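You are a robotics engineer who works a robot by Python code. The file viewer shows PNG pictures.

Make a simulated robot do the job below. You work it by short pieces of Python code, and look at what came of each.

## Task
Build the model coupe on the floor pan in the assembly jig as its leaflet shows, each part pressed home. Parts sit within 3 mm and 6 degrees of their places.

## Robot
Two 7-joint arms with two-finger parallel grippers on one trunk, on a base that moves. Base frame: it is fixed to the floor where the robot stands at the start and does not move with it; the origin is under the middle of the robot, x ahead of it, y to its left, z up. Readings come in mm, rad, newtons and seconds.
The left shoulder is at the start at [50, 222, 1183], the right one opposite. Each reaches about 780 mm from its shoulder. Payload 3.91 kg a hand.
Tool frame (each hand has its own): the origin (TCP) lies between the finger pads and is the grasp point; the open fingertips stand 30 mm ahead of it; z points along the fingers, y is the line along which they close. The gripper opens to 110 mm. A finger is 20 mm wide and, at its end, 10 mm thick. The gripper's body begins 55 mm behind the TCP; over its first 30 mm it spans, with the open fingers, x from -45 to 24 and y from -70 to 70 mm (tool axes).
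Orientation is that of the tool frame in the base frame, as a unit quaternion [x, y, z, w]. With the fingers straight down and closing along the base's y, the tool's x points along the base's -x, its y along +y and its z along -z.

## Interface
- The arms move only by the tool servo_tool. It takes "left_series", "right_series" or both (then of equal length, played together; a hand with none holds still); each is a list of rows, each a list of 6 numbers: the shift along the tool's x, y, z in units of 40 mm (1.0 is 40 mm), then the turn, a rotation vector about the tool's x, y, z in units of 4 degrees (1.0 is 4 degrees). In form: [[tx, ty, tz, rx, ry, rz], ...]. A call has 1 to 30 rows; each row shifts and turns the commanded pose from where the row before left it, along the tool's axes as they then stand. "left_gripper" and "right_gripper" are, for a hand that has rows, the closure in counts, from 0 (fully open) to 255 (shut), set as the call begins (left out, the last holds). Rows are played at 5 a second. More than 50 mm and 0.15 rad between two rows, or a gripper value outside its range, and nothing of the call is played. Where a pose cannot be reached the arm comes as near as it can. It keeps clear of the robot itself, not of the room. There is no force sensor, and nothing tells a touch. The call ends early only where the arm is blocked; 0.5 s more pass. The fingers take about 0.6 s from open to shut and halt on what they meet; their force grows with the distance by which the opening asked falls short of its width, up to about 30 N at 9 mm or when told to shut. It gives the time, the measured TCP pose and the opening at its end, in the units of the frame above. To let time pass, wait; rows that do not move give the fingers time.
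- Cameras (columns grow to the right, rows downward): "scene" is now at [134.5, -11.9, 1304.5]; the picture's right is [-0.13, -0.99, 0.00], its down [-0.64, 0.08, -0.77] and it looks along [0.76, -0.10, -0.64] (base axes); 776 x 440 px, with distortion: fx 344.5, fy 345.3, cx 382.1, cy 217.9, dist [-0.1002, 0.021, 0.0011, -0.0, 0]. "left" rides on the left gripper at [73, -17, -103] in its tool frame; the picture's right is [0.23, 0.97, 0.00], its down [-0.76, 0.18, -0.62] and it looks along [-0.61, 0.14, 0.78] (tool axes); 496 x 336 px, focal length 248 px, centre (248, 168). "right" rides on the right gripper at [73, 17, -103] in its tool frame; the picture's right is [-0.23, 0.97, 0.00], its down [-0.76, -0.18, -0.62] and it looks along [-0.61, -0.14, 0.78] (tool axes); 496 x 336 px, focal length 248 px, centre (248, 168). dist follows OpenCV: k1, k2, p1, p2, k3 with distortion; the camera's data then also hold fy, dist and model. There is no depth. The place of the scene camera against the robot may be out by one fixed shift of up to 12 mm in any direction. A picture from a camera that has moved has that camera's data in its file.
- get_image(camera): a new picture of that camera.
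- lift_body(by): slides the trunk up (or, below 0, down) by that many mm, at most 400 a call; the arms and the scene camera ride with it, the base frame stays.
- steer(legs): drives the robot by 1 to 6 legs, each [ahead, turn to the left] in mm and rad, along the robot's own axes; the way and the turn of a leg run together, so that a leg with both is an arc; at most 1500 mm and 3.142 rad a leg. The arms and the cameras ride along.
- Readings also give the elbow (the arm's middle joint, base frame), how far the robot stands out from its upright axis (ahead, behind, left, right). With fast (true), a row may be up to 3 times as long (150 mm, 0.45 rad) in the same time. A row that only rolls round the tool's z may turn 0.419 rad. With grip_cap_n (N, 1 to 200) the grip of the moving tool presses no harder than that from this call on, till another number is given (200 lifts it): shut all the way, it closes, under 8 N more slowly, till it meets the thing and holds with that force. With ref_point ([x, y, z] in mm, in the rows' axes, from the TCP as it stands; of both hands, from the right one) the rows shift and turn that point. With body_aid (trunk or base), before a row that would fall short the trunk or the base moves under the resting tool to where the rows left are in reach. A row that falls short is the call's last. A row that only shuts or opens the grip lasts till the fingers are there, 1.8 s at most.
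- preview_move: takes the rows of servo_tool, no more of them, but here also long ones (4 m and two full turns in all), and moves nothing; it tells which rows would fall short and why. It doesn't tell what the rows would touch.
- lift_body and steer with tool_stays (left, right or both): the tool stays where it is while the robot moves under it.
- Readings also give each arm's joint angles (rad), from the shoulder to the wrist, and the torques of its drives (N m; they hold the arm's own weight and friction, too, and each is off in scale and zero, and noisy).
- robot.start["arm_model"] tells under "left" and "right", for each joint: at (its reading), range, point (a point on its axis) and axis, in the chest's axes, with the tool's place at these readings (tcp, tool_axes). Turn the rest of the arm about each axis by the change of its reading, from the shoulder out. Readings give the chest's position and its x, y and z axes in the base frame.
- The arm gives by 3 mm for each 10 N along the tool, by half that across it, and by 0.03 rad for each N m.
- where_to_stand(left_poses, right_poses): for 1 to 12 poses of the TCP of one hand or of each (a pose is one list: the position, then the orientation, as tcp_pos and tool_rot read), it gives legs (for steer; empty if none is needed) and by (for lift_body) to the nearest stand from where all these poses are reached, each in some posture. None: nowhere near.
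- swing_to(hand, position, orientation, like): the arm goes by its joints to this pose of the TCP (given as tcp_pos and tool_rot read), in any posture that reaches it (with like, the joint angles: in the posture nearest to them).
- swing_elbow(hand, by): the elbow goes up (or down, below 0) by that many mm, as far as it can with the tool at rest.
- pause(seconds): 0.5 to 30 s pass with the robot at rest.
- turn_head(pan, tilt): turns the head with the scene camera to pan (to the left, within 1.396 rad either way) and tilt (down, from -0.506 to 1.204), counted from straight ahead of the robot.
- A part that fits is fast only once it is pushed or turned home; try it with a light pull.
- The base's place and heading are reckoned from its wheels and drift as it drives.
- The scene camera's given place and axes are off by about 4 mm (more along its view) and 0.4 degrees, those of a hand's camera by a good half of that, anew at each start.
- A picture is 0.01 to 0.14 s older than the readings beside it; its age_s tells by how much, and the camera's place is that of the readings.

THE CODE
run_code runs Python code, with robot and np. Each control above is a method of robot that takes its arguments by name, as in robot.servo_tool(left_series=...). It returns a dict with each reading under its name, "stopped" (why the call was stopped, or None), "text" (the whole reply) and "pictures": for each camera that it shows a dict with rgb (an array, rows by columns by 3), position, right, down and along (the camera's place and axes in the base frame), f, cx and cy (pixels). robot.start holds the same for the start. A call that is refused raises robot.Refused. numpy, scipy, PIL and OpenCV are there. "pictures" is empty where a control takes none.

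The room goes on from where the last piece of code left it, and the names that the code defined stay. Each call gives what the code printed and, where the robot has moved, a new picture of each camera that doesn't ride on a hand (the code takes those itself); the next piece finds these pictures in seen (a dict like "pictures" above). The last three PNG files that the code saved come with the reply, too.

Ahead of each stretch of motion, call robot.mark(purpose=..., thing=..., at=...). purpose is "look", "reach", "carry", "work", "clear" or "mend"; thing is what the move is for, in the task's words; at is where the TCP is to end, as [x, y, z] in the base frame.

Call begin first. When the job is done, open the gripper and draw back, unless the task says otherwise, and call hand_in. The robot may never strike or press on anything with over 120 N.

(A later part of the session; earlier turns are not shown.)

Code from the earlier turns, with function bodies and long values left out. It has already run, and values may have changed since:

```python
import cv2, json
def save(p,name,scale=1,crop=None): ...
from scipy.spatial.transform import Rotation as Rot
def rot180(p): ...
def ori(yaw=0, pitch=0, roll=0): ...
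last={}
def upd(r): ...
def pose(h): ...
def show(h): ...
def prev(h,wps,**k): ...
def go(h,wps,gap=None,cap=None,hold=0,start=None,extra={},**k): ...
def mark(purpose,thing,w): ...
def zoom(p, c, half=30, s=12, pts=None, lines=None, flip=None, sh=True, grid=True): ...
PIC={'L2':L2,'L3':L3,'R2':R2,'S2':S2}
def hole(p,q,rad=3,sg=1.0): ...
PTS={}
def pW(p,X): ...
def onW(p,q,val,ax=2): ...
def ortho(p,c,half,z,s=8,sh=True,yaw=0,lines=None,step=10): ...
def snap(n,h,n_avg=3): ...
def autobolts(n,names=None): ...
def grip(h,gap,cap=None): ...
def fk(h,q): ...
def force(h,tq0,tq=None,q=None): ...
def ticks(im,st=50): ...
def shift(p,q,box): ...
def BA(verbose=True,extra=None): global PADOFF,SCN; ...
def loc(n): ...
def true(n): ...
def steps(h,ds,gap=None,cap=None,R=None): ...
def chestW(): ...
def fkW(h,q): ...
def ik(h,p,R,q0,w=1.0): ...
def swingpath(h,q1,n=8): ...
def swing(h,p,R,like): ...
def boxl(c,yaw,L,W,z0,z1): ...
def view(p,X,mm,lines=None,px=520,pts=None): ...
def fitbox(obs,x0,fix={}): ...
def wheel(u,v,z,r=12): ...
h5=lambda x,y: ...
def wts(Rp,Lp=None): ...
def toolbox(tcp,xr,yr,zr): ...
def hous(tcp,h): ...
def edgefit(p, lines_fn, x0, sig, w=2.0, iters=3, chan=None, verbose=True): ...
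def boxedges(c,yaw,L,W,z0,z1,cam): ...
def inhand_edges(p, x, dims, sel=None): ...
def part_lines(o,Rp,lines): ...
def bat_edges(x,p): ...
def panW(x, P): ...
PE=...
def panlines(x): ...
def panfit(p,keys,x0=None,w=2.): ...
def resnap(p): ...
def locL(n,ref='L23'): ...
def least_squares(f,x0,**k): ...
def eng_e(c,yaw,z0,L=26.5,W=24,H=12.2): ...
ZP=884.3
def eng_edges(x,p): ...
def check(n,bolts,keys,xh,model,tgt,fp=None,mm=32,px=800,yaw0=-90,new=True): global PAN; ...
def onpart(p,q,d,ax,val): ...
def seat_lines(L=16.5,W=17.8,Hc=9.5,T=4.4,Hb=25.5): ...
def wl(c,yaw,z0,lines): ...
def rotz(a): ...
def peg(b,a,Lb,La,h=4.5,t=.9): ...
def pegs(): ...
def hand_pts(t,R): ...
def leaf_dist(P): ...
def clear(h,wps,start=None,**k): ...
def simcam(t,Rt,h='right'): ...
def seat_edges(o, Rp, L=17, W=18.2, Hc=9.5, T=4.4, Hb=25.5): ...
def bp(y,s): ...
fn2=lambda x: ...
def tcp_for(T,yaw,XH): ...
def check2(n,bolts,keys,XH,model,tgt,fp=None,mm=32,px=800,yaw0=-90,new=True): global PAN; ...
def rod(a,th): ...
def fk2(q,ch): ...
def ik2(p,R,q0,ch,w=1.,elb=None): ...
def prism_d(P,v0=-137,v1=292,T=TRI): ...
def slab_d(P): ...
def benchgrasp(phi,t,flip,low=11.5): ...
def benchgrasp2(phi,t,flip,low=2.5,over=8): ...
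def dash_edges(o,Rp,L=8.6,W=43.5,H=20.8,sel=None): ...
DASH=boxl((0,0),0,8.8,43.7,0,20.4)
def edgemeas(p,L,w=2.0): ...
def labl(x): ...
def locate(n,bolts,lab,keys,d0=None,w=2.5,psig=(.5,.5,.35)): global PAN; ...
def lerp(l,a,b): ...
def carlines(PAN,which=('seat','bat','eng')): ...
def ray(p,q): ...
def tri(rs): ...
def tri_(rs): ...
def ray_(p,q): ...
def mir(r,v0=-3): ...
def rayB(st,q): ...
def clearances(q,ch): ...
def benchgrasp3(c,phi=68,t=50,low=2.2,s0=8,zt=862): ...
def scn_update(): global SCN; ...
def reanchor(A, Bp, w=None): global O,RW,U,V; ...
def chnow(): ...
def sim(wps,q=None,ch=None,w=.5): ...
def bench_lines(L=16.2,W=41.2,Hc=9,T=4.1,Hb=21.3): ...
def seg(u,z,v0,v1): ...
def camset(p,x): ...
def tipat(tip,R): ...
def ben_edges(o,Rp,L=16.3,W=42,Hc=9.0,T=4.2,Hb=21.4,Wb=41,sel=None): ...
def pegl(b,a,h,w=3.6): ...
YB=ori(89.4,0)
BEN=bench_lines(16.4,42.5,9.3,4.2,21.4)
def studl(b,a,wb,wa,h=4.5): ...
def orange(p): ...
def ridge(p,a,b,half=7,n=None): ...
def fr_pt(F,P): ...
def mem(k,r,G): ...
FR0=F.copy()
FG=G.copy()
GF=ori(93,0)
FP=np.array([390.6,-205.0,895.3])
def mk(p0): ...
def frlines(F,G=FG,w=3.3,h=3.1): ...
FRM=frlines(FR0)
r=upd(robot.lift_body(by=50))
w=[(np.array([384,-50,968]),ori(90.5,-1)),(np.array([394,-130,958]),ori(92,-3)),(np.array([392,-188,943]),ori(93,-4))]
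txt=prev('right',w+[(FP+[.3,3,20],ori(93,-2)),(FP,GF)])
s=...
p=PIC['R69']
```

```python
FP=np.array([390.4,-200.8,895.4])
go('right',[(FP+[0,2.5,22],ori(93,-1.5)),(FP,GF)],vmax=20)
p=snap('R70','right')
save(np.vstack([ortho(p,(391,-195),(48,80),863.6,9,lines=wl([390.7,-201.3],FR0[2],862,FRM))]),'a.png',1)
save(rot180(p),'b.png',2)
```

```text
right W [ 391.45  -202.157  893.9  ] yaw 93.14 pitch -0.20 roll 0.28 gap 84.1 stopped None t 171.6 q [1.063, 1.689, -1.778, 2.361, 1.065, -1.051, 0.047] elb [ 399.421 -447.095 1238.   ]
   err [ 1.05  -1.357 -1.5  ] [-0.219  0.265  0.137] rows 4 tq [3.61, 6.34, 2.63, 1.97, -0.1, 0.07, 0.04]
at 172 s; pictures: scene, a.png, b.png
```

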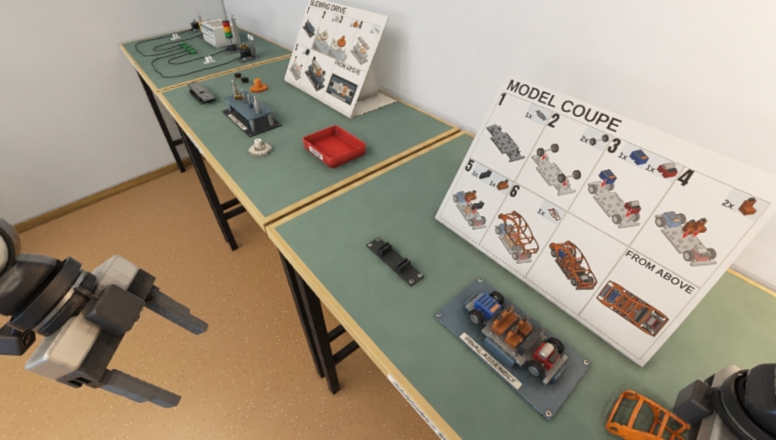

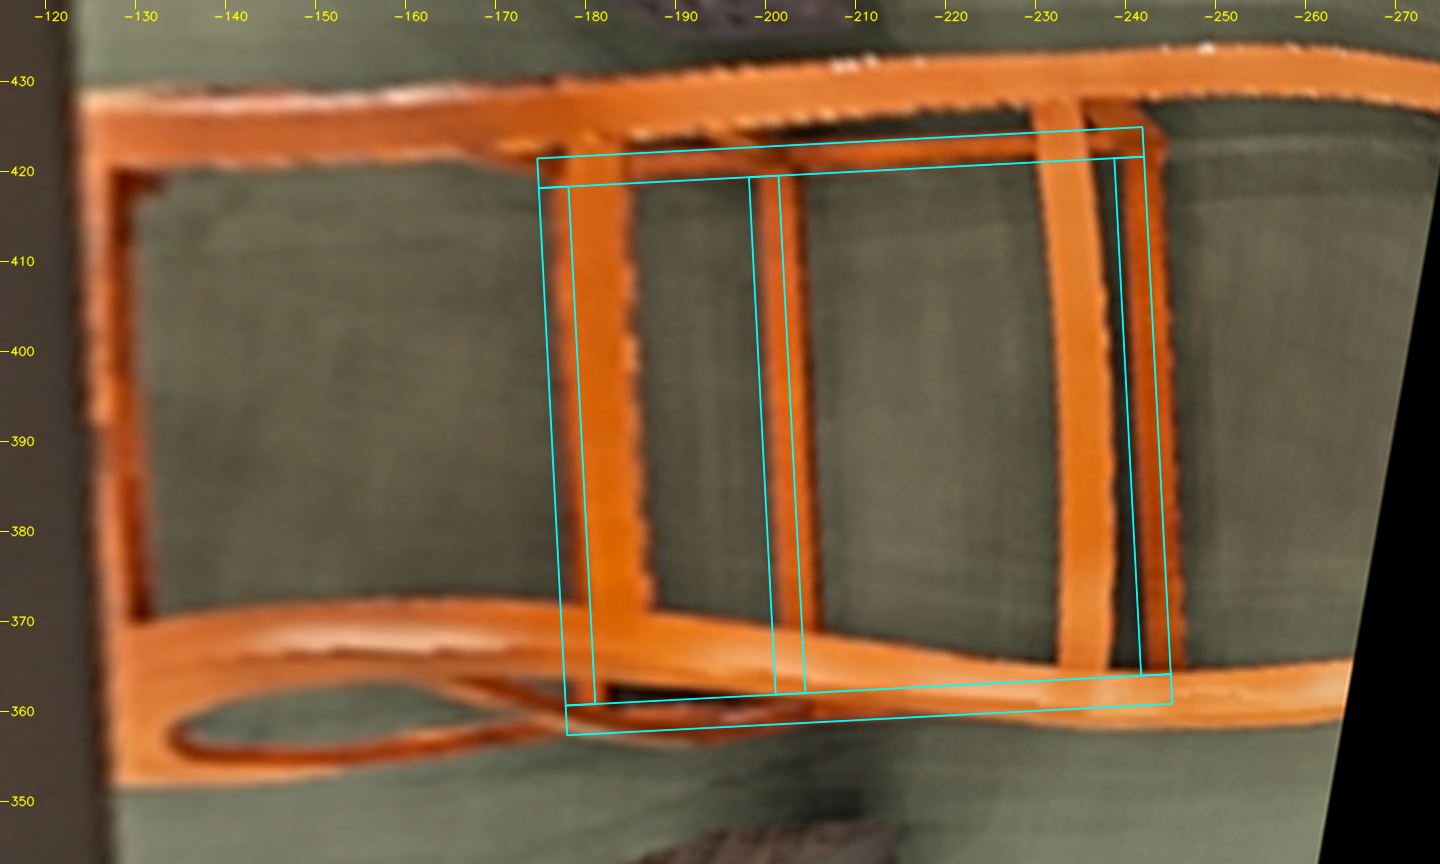

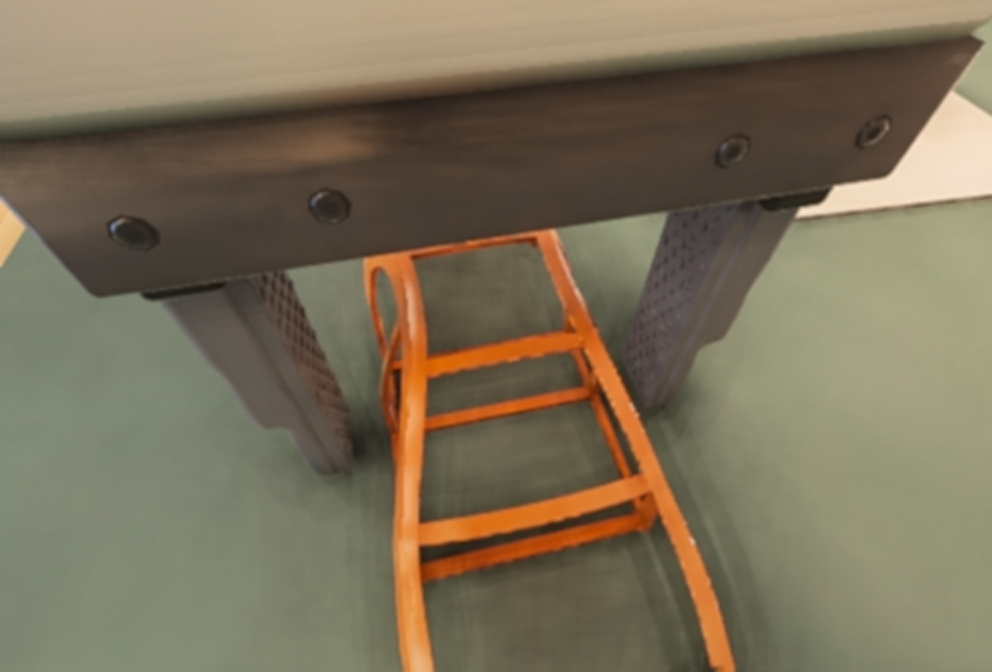

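```python
RT0=Rot.from_matrix([[1,0,0],[0,-1,0],[0,0,-1]])
def frfit(p,x0,segs,sig=(3,3,1.0,2,.01,.01),half=7):
    # x: tool x,y,z of base origin, yaw, pitch, roll (deg)
    t,Rt=p['tcp']; x=np.array(x0,float)
    def W_(x,P): return t+Rt.apply(x[:3]+(RT0*Rot.from_euler('ZYX',x[3:],degrees=True)).apply(P))
    for it in range(3):
        M=[(k,r)+ridge(p,*W_(x,mem(k,r,FG)),half) for k,r in segs]
        r_=least_squares(lambda y:np.r_[[(pW(p,W_(y,mem(k,r,FG)).mean(0))[0]-q)@nn/.15 for k,r,q,nn,w in M],(y-x0)/sig],x,loss='soft_l1'); x=r_.x
    print('in hand',x.round(2),'res',(r_.fun[:len(M)]*.15).round(2),'w',[round(m[4],1) for m in M]); return x
SF=[('m',(-18,-6)),('m',(-6,8)),('m',(8,24)),('f',(-22,-8)),('f',(-8,8)),('f',(8,24)),('F',(8,18)),('F',(18,27))]
p=PIC['R70']; x70=frfit(p,[.5,.5,32.5,0,0,0],SF,half=5)
def XHof(x): return (x[:3],RT0*Rot.from_euler('ZYX',x[3:],degrees=True))
t,Rt=p['tcp']; xh_=XHof(x70)
save(view(p,t+[0,-10,-30],55,part_lines(t+Rt.apply(xh_[0]),Rt*xh_[1],FRM),px=1000),'a.png',1)
```

```text
in hand [ 0.17 -0.09 32.98 -0.48 -0.   -0.  ] res [-0.01 -0.01 -0.01  0.02 -0.03  0.02  0.   -0.  ] w [np.float64(6.2), np.float64(6.2), np.float64(6.2), np.float64(6.7), np.float64(6.6), np.float64(6.5), np.float64(5.2), np.float64(5.4)]
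at 172 s; pictures: a.png
```

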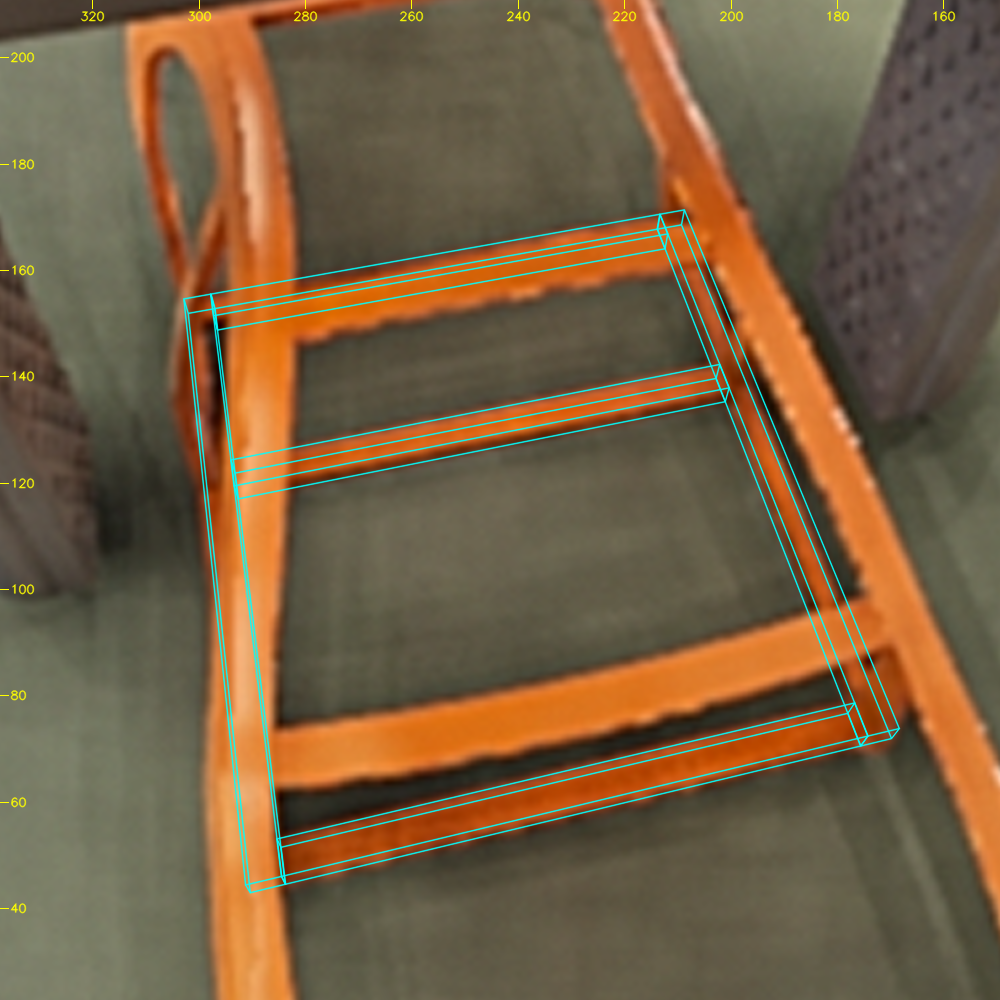

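```python
grip('right',0,cap=25)
p=snap('R71','right'); x71=frfit(p,x70,SF,half=5)
print('shift',shift(PIC['R70'],p,(205,45,280,175)))
t,Rt=p['tcp']; xh_=XHof(x71)
save(view(p,t+[0,-10,-30],60,part_lines(t+Rt.apply(xh_[0]),Rt*xh_[1],FRM),px=1000),'a.png',1)
```

```text
right W [ 391.62  -202.302  893.5  ] yaw 93.14 pitch -0.20 roll 0.28 gap 62.3 stopped None t 172.7 q [1.063, 1.689, -1.78, 2.36, 1.063, -1.049, 0.047] elb [ 399.421 -447.095 1238.   ]
in hand [ 0.13 -0.25 32.68 -0.49  0.    0.  ] res [-0.06  0.04  0.04  0.04 -0.05 -0.    0.05 -0.05] w [np.float64(6.3), np.float64(6.3), np.float64(6.3), np.float64(6.7), np.float64(6.5), np.float64(6.6), np.float64(5.1), np.float64(5.5)]
shift [0.07 0.36]
at 173 s; pictures: scene, a.png
```

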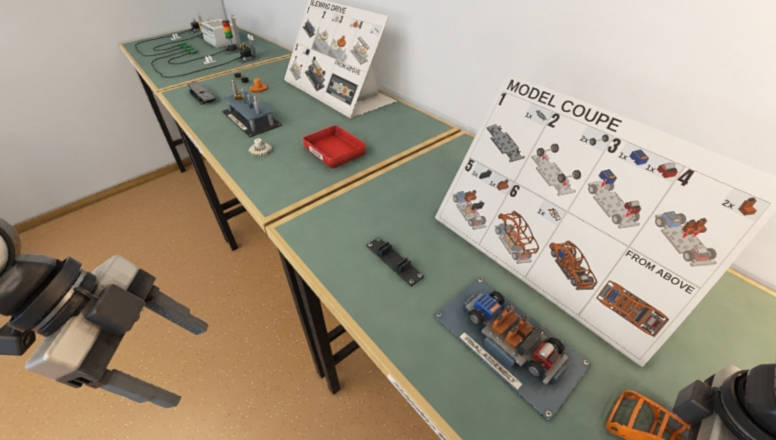

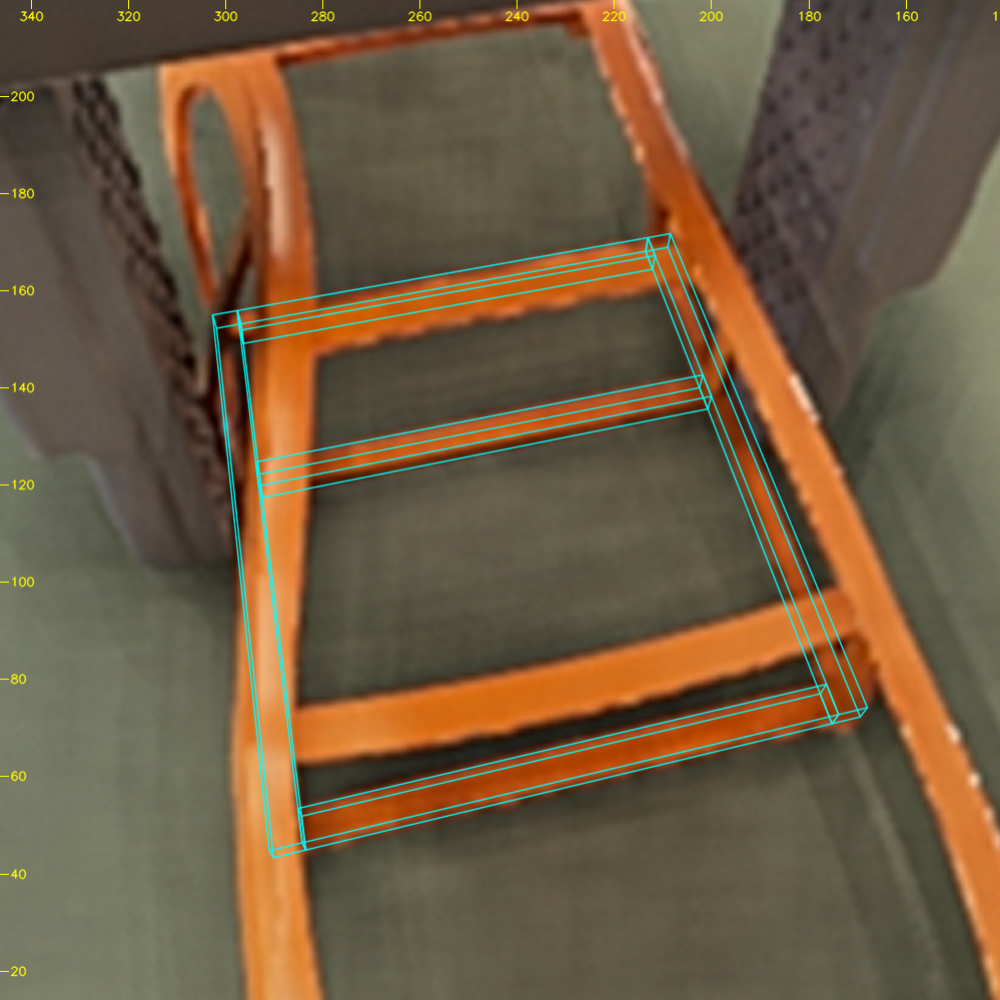

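```python
XH=XHof(np.array([0.13,0.3,32.7,-.49,0,0]))
PAN=np.array([371.3,26.2,-.6])
T=panW(PAN,[0,5.4,0]); tp,YF=tcp_for(T,-90+PAN[2],XH); print(tp,YF.as_euler('ZYX',degrees=True))
YF=ori(90+PAN[2]+.49,0); tpr=tp-[1.2,-1.2,.6]
p0,Rn=pose('right')
wps=[(p0+[0,1,14],Rn),(np.array([394,-170,942]),ori(92.5)),(np.array([390,-105,962]),ori(91.5)),(tpr+[2,-22,44],YF),(tpr+[0,0,38],YF)]
txt=prev('right',wps,vmax=32); print(txt)
if txt.startswith('every'):
    mark('carry','body frame',tpr)
    go('right',wps,vmax=32)
    free=last['right_joint torques']
    p=snap('R72','right'); s=snap('S27','scene'); save(rot180(p),'b.png',2)
    t,Rt=p['tcp']
    save(view(p,t+[0,-5,-50],85,part_lines(t+Rt.apply(XH[0]),Rt*XH[1],FRM)+[panlines(PAN)],px=1100),'a.png',1)
    save(view(s,[372,26,905],110,px=900),'c.png',1)
```

```text
[371.657  31.729 917.   ] [ -90.11    0.   -180.  ]
every row is in reach
right W [370.846  34.154 955.1  ] yaw 89.95 pitch 0.14 roll -0.18 gap 62.3 stopped None t 175.1 q [1.358, 0.888, -1.616, 2.028, 1.351, -1.443, 0.459] elb [ 476.112 -230.56  1185.2  ]
   err [0.389 1.225 0.7  ] [ 0.141 -0.181  0.061] rows 10 tq [12.88, 2.29, 4.34, 0.77, 0.08, 0.07, -0.02]
at 175 s; pictures: scene, b.png, a.png, c.png
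```

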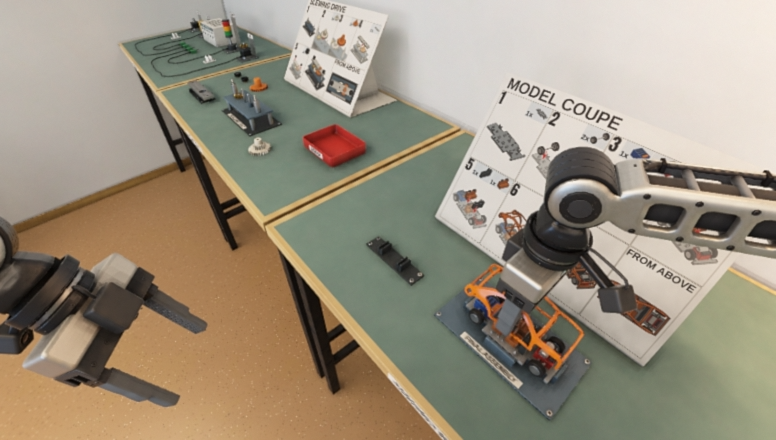

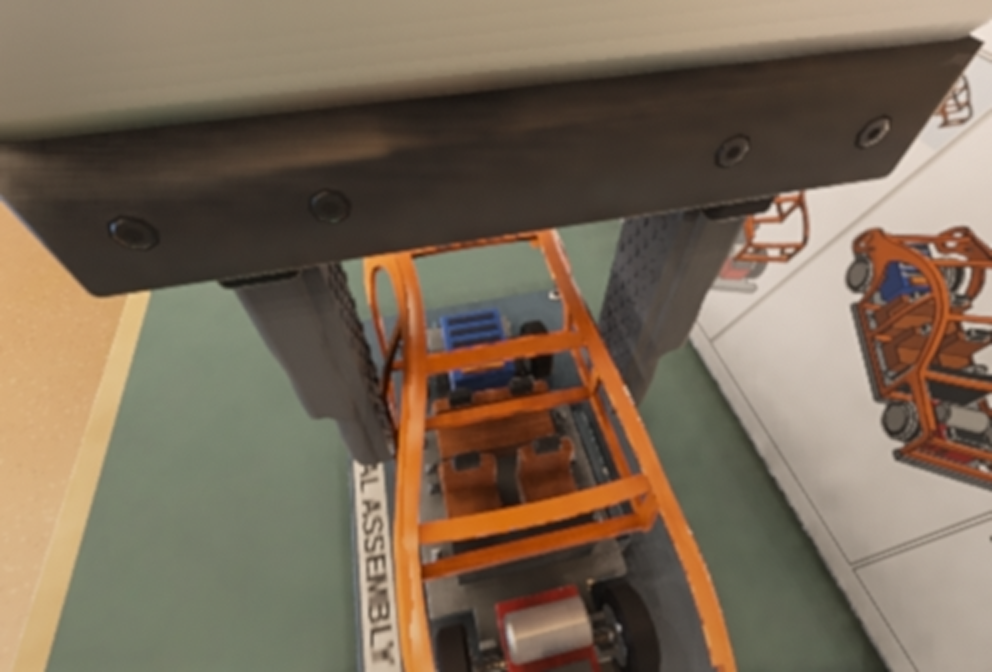

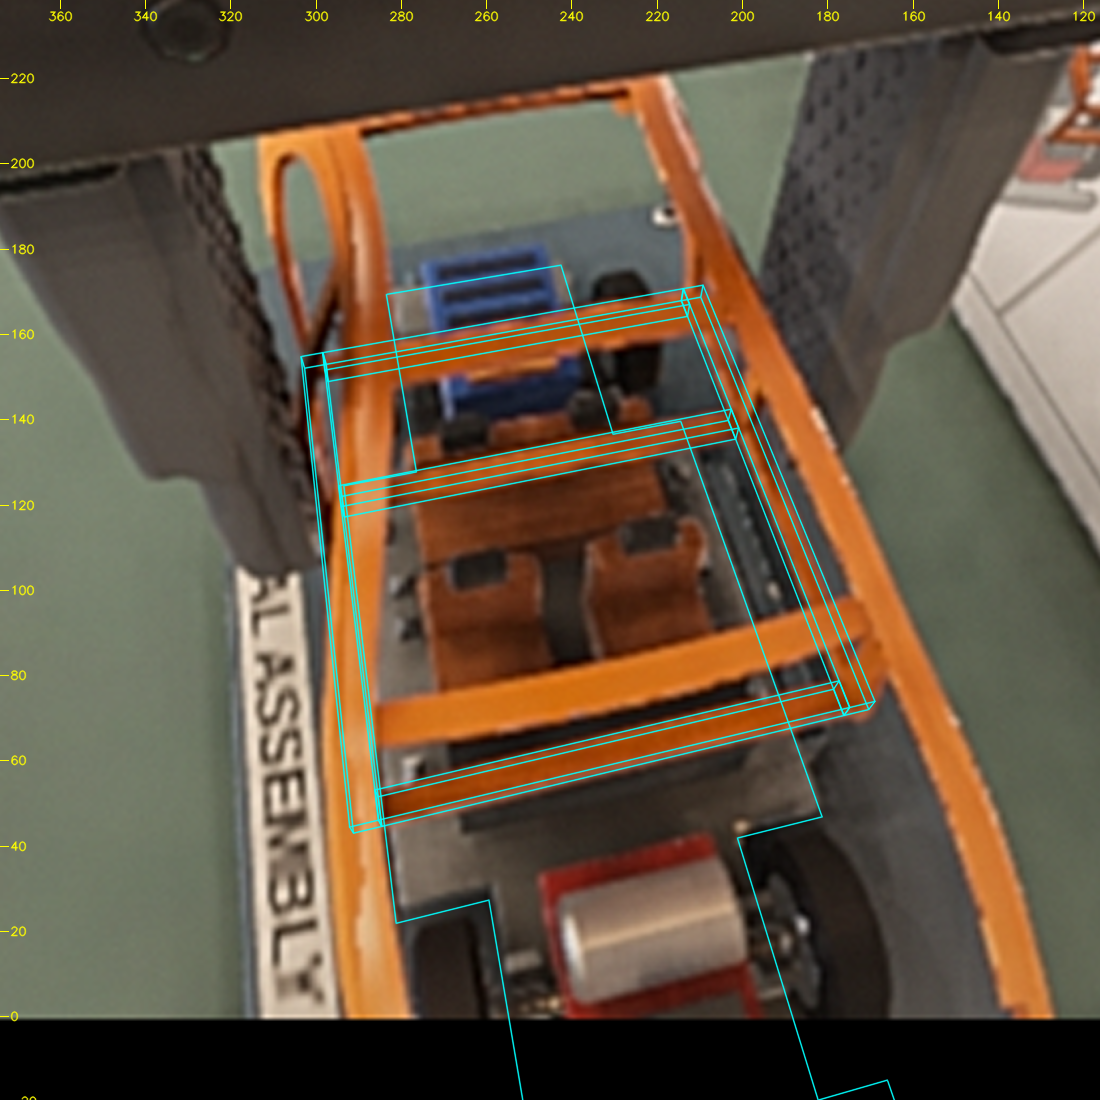

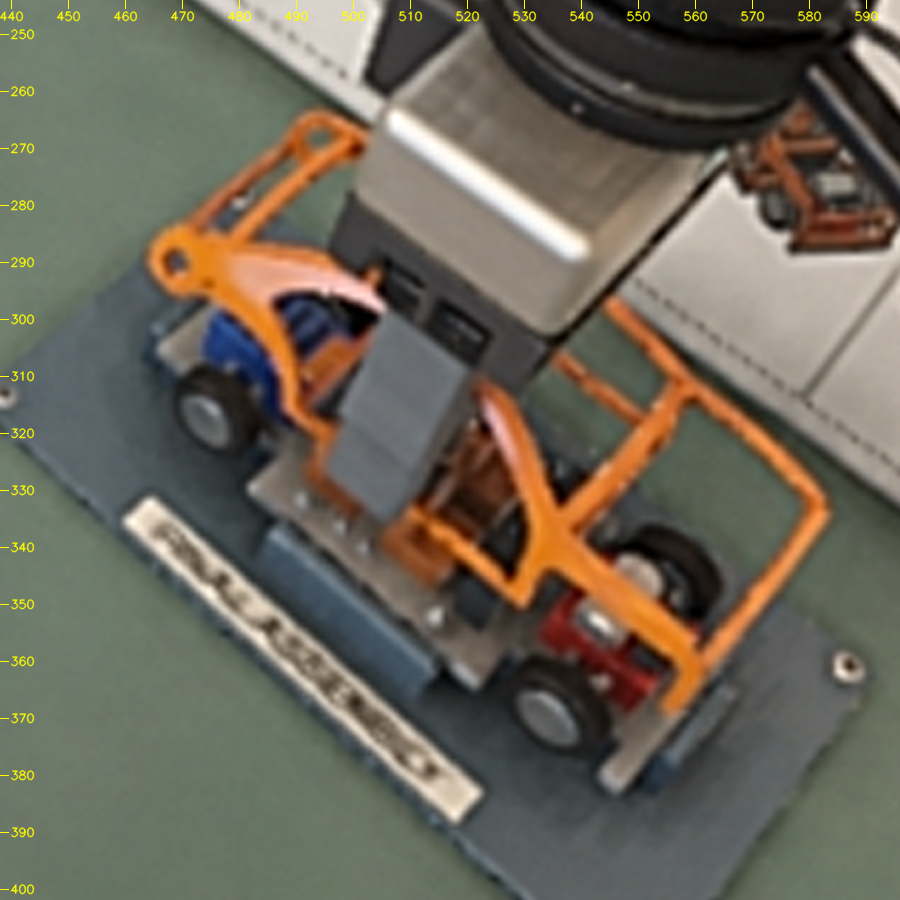

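```python
PE.update({'sF5':((32.2,22),(32.2,-4)),'sF6':((32.2,-29),(32.2,-38.4)),'sN6':((-32.2,-28),(-32.2,-38.4))})
K3=['sF5','sF6','frN','frF','rearN2','rN']
PAN=np.array([371.3,26.2,-.6])
locate('R68',['jBL'],[],['sN','sF','rearN2','rN','rF','archF'],d0=[1,-1.5,.5]); P68=PAN.copy()
locate('R72',[],[],K3,d0=[1,-2,.5],psig=(.05,.05,.3))
p,im,need=check2('R72',None,None,XH,FRM,[0,5.4,0],None,new=False)
def carl(): return wl(panW(PAN,[0,-26.6,0]),-90+PAN[2],ZP,DASH)+wl(panW(PAN,[0,17.1,0]),-90+PAN[2],ZP,BEN)+carlines(PAN)+[panlines(PAN)]
a=view(p,panW(PAN,[0,0,5]),62,carl(),px=950); Pk=PAN.copy(); PAN=P68.copy()
b=view(PIC['R68'],panW(PAN,[0,0,5]),62,carl(),px=950); PAN=Pk
save(np.hstack([a,b]),'a.png',1)
print('slip',shift(PIC['R71'],p,(280,140,312,205)),shift(PIC['R71'],p,(175,70,280,96)))
```

```text
R68 dpose [ 0.96 -1.14 -0.26  0.01 -0.02  0.03] PAN [371.39  26.26  -0.63] {'sN': -0.02, 'sF': 0.02, 'rearN2': -0.28, 'rN': 0.35, 'rF': -0.05, 'archF': 0.45} bolts [-0. -0.]
R72 dpose [-0.48 -1.51  0.31  0.01 -0.06 -0.04] PAN [371.39  26.26  -0.83] {'sF5': -0.11, 'sF6': 0.41, 'frN': 0.39, 'frF': 0.88, 'rearN2': -0.25, 'rN': -0.27} bolts []
part base [370.2   32.64 922.71] [-90.44   0.21   0.22] target [371.47  31.66 884.3 ] NEED [  1.27  -0.98 -38.41] dyaw -0.39
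slip [0.23 0.17] [-0.3  -0.11]
at 175 s; pictures: a.png
```

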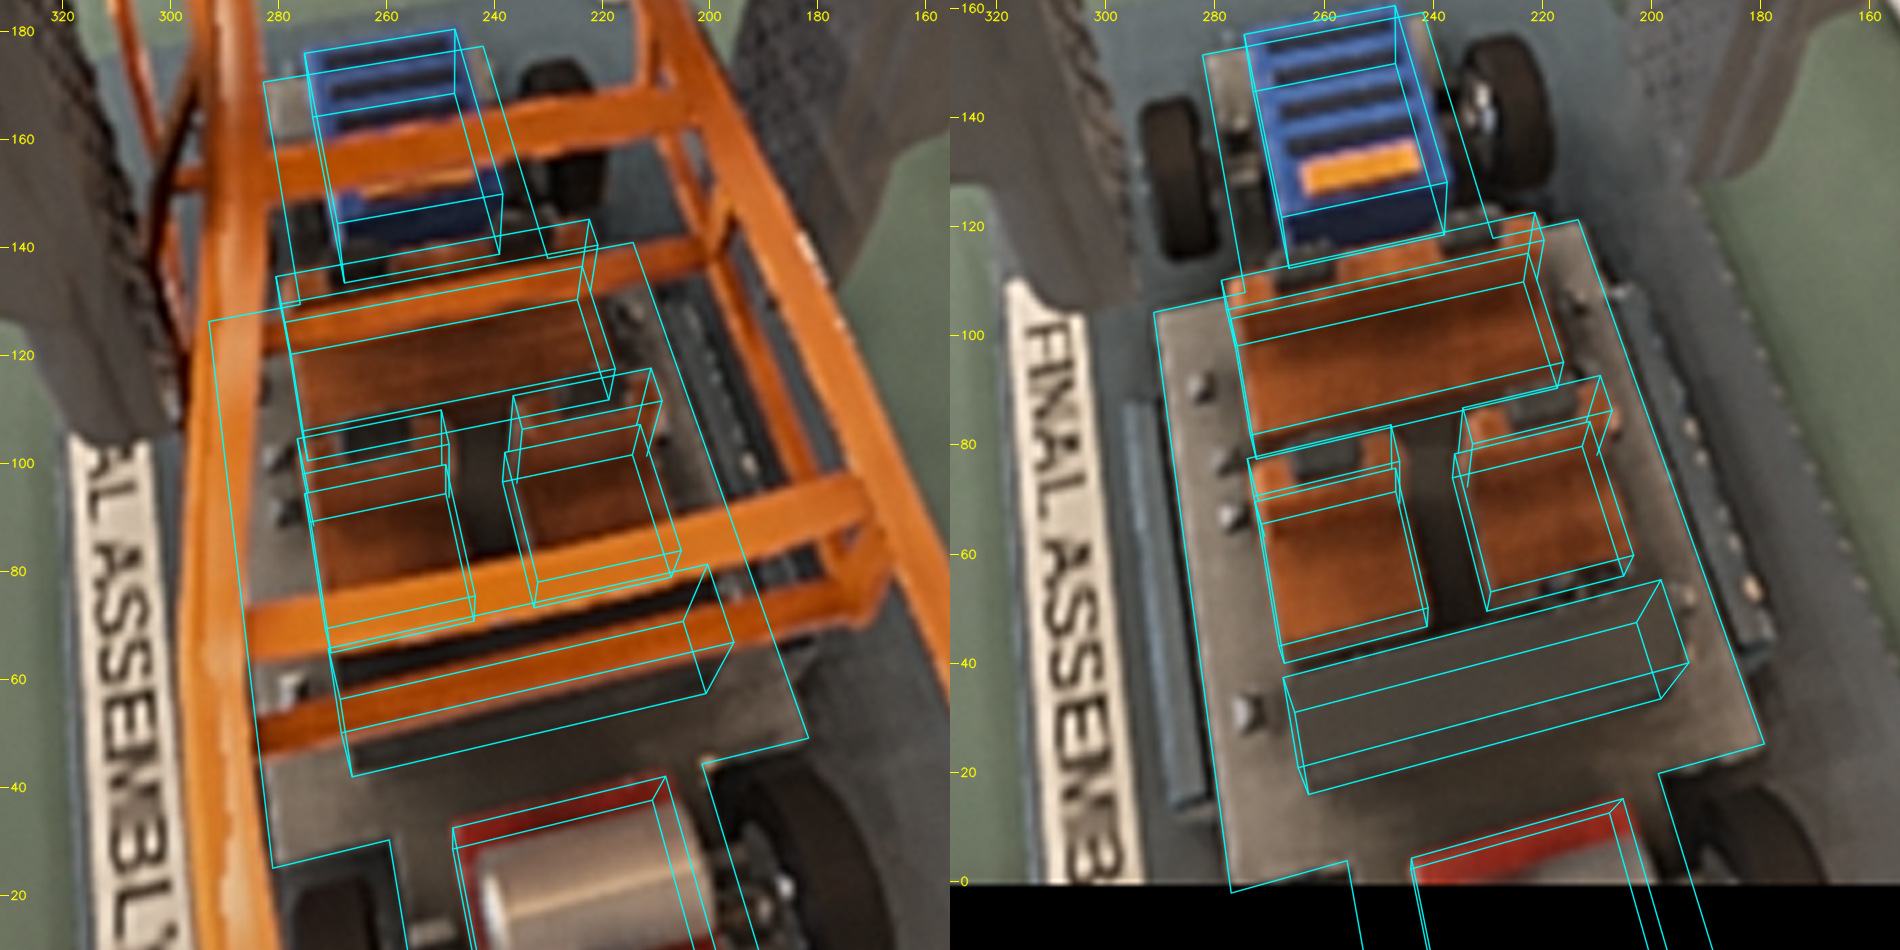

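```python
steps('right',[[1.0,-.7,-3,0,0,-.3],[0,0,-7],[0,0,-9],[0,0,-8],[0,0,-4.4]],R=YF)
print(force('right',free)); free2=last['right_joint torques']
p=snap('R73','right'); s=snap('S28','scene')
print('slip',shift(PIC['R71'],p,(280,140,312,205)),shift(PIC['R71'],p,(175,70,280,96)))
camset2=None
p['tcp0']=p['tcp']; camset(p,np.array([.5,-1.3,.3,0,0,0]))
save(view(p,panW(PAN,[0,-8,5]),70,carl(),px=1100),'a.png',1)
save(view(s,[372,26,900],100,px=900),'c.png',1)
```

```text
right W [371.607  31.392 924.2  ] yaw 89.95 pitch 0.05 roll -0.25 gap 62.3 stopped None t 176.4 q [1.295, 0.88, -1.646, 1.991, 1.285, -1.384, 0.447] elb [ 472.985 -231.128 1172.5  ]
   asked [  1.   -0.7 -31.4] moved [  0.8  -2.8 -30.9] tq [13.05, 1.44, 4.08, 1.16, -0.04, 0.05, -0.01]
(array([ 0.4, -0.4, -0.2]), array([ 0.24, -0.67, -0.26,  0.19, -0.23, -0.06,  0.01]))
slip [0.36 0.72] [ 1.45 -0.64]
at 176 s; pictures: scene, a.png, c.png
```

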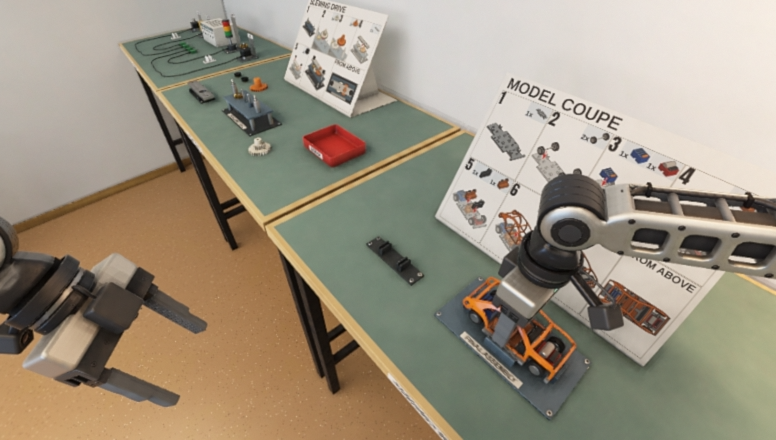

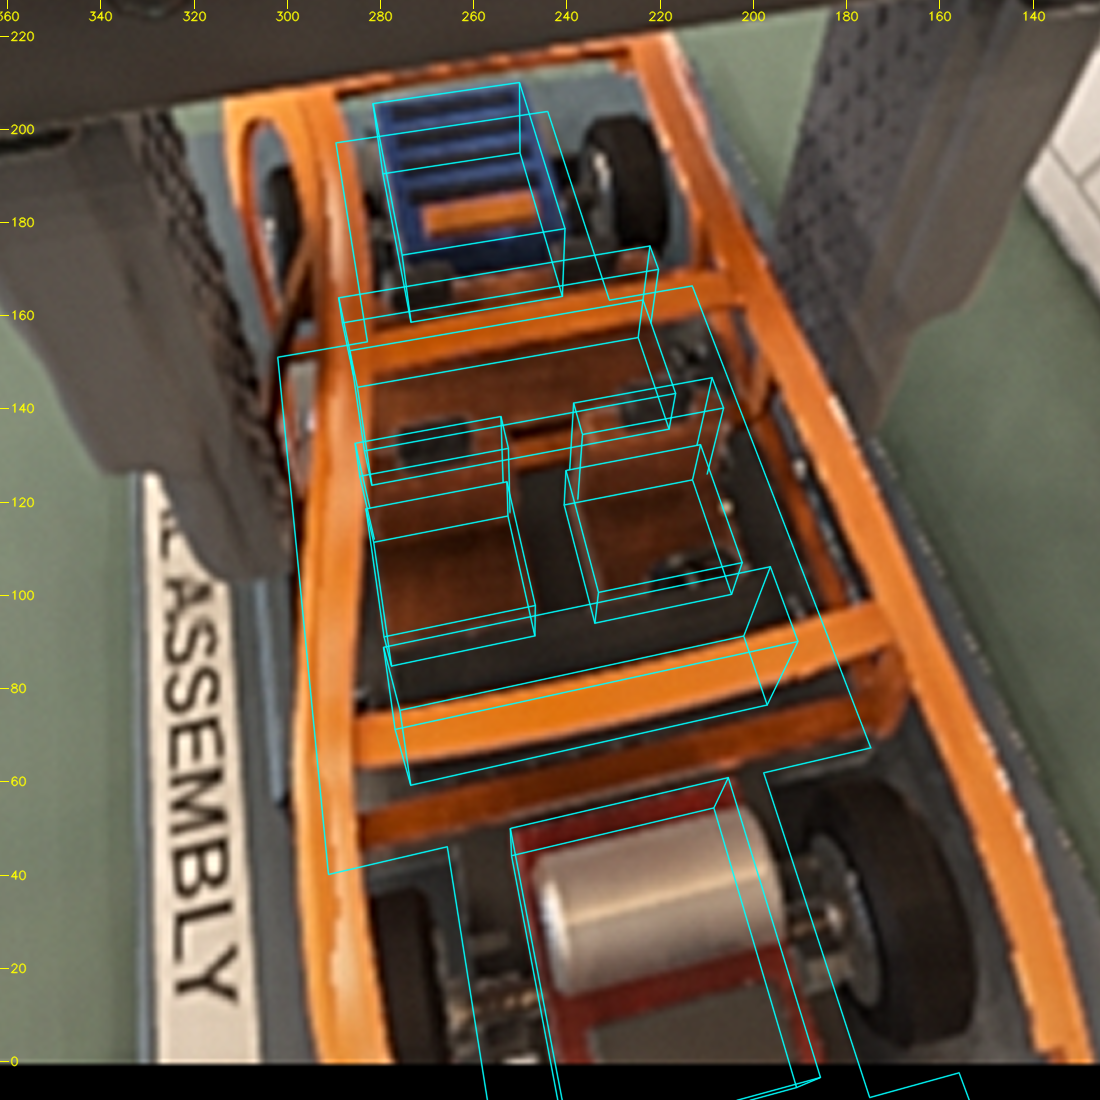

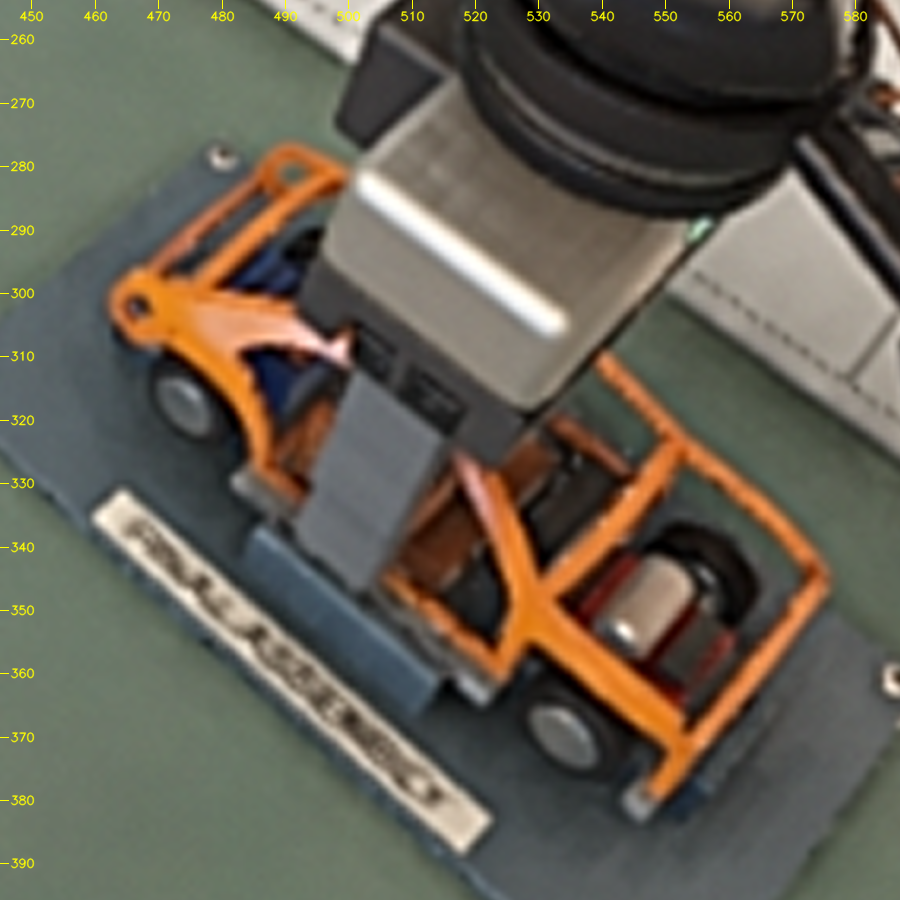

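```python
def L3(*segs): return [tuple(panW(PAN,[a,b])) for a,b in segs]
def partl(): return L3(((-11,-40.7,12.2),(11,-40.7,12.2)),((-11.9,-41,12.2),(-11.9,-56,12.2)),((-11,67.25,16),(11,67.25,16)),((-11.85,67,16),(-11.85,50,16)),((11.85,67,16),(11.85,50,16)))
PAN=np.array([371.39,26.26,-.7]); PANs=PAN.copy()
for n,keys in [('R68',[]),('R72',['frN','frF']),('R73',['frN','frF'])]:
    PAN=PANs.copy()
    locate(n,[],partl(),keys,d0=[0,-1,.3],psig=(.01,.01,.01),w=2)
    if n!='R68': p,im,need=check2(n,None,None,XH,FRM,[0,5.4,0],None,new=False)
PAN=PANs.copy()
t,Rt=p['tcp']
save(view(p,panW(PAN,[0,-8,5]),70,carl()[:6]+carlines(PAN)+[panlines(PAN)]+[(l,(255,0,255)) for l in part_lines(t+Rt.apply(XH[0]),Rt*XH[1],FRM)],px=1100),'a.png',1)
print(frfit(p,np.array([0.13,0.,32.7,-.49,0,0]),[('f',(-22,-8)),('f',(-8,8)),('f',(8,24)),('F',(12,27))],sig=(1,1,.01,1,.01,.01),half=5))
```

```text
R68 dpose [ 0.34 -1.22  2.24  0.   -0.01  0.  ] PAN [371.39  26.26  -0.7 ] {'lab0': 0.04, 'lab2': -0.1, 'lab3': -0.55, 'lab4': 0.57} bolts []
R72 dpose [-0.61 -2.04  1.89  0.   -0.1  -0.65] PAN [371.39  26.26  -0.7 ] {'lab0': 0.33, 'lab1': -0.06, 'lab2': -0.04, 'lab3': 0.29, 'lab4': -0.05, 'frN': -0.22, 'frF': 0.89} bolts []
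part base [370.06  32.12 924.29] [-89.83   0.25   0.21] target [371.46  31.66 884.3 ] NEED [  1.4   -0.47 -39.99] dyaw -0.87
R73 dpose [-0.8  -2.49  2.42 -0.02  0.09  0.32] PAN [371.39  26.26  -0.7 ] {'lab0': -0.22, 'lab1': -0.15, 'lab2': -0.05, 'lab3': -0.12, 'lab4': 0.06, 'frN': 0.37, 'frF': -0.52} bolts []
part base [370.63  28.79 893.92] [-90.78   0.03   0.21] target [371.46  31.66 884.3 ] NEED [ 0.83  2.87 -9.62] dyaw 0.08
in hand [-0.04 -0.13 32.7  -0.52 -0.    0.  ] res [-0.04  0.11 -0.05  0.  ] w [np.float64(6.5), np.float64(6.4), np.float64(6.5), np.float64(5.0)]
[-0.04  -0.13  32.7   -0.519 -0.     0.   ]
at 176 s; pictures: a.png
```

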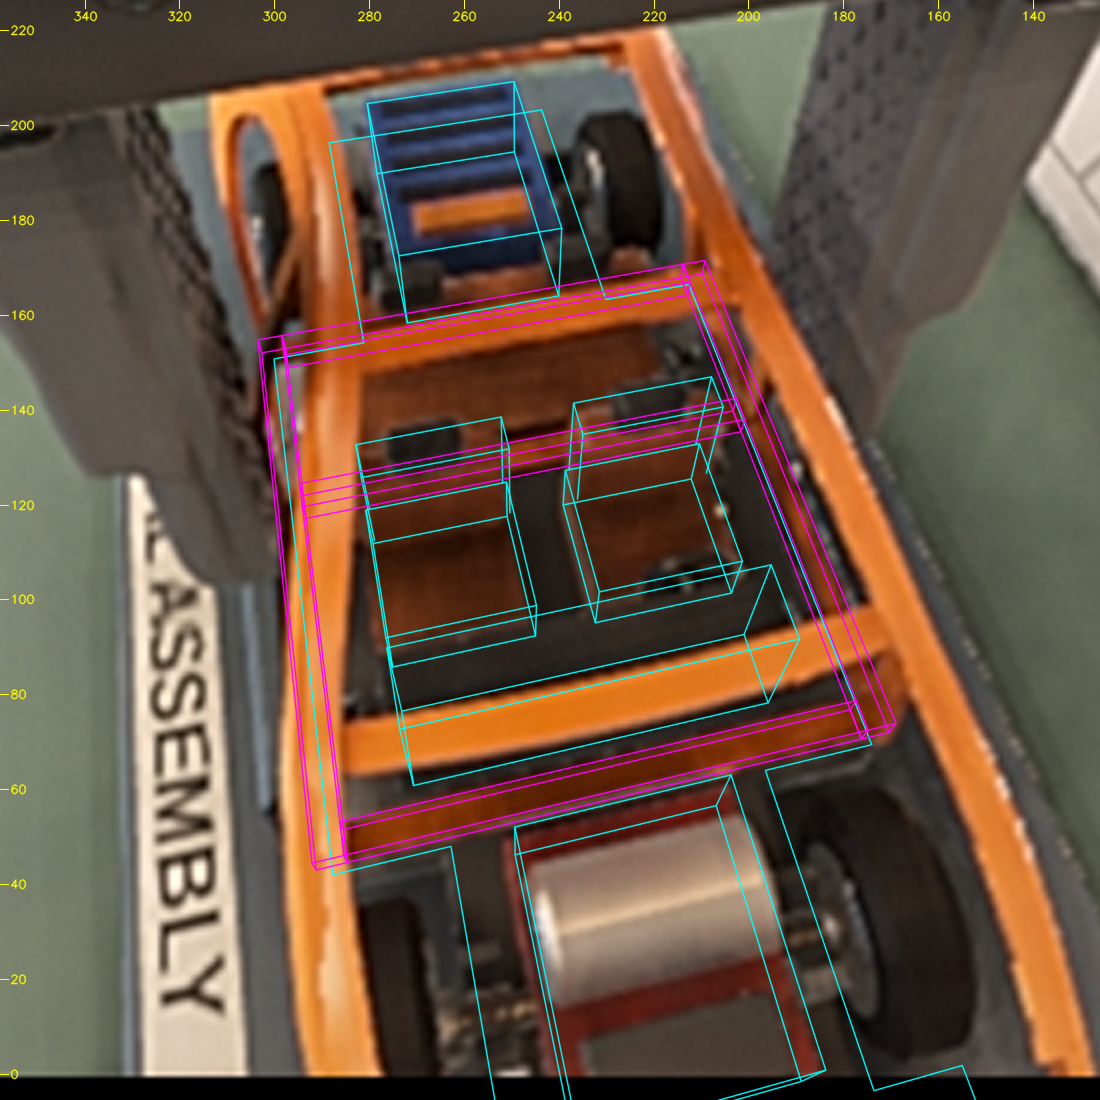

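```python
p=PIC['R73']; camset(p,np.array([0,-1.0,.3,0,0,0]))
PANof={'R62':np.array([371.23,26.03,-.62]),'R63':np.array([371.31,26.07,-.8]),'R47':np.array([371.36,26.77,-.29]),'R72':PANs,'R73':PANs}
camset(PIC['R72'],np.array([-.48,-1.51,.31,0,-.06,-.04]))
def patch(n,b,a,z,half,s=12):
    P=PANof[n]; c=panW(P,[b,a,0]); im=ortho(PIC[n],c[:2],half,ZP+z,s,yaw=P[2]+1e-6,step=5).astype(float)
    im=np.clip(im/np.percentile(im,93)*200,0,255).astype(np.uint8)
    return im
rows=[]
for n in ['R47','R62','R72','R73']:
    e=patch(n,0,-46,12.2,(36,12)); b=patch(n,0,58,16,(36,14)); f=patch(n,0,-40,0,(36,8))
    for im,hv,a0,As,Bs in ((e,12,-46,(-40.85,),(-11.9,11.9)),(b,14,58,(67.25,),(-11.85,11.85)),(f,8,-40,(-38.4,),(-32.2,32.2,-18.8,18.8))):
        for A_ in As: x=int((hv-(A_-a0))*12); cv2.line(im,(x,0),(x,im.shape[0]),(0,255,255),1)
        for B_ in Bs: y=int((36-B_)*12); cv2.line(im,(0,y),(im.shape[1],y),(0,255,255),1)
    rows.append(np.hstack([b,f,e]))
save(np.hstack(rows[1:2]+rows[3:]),'a.png',1); save(np.hstack([rows[0],rows[2]]),'b.png',1)
```

```text
at 176 s; pictures: a.png, b.png
```

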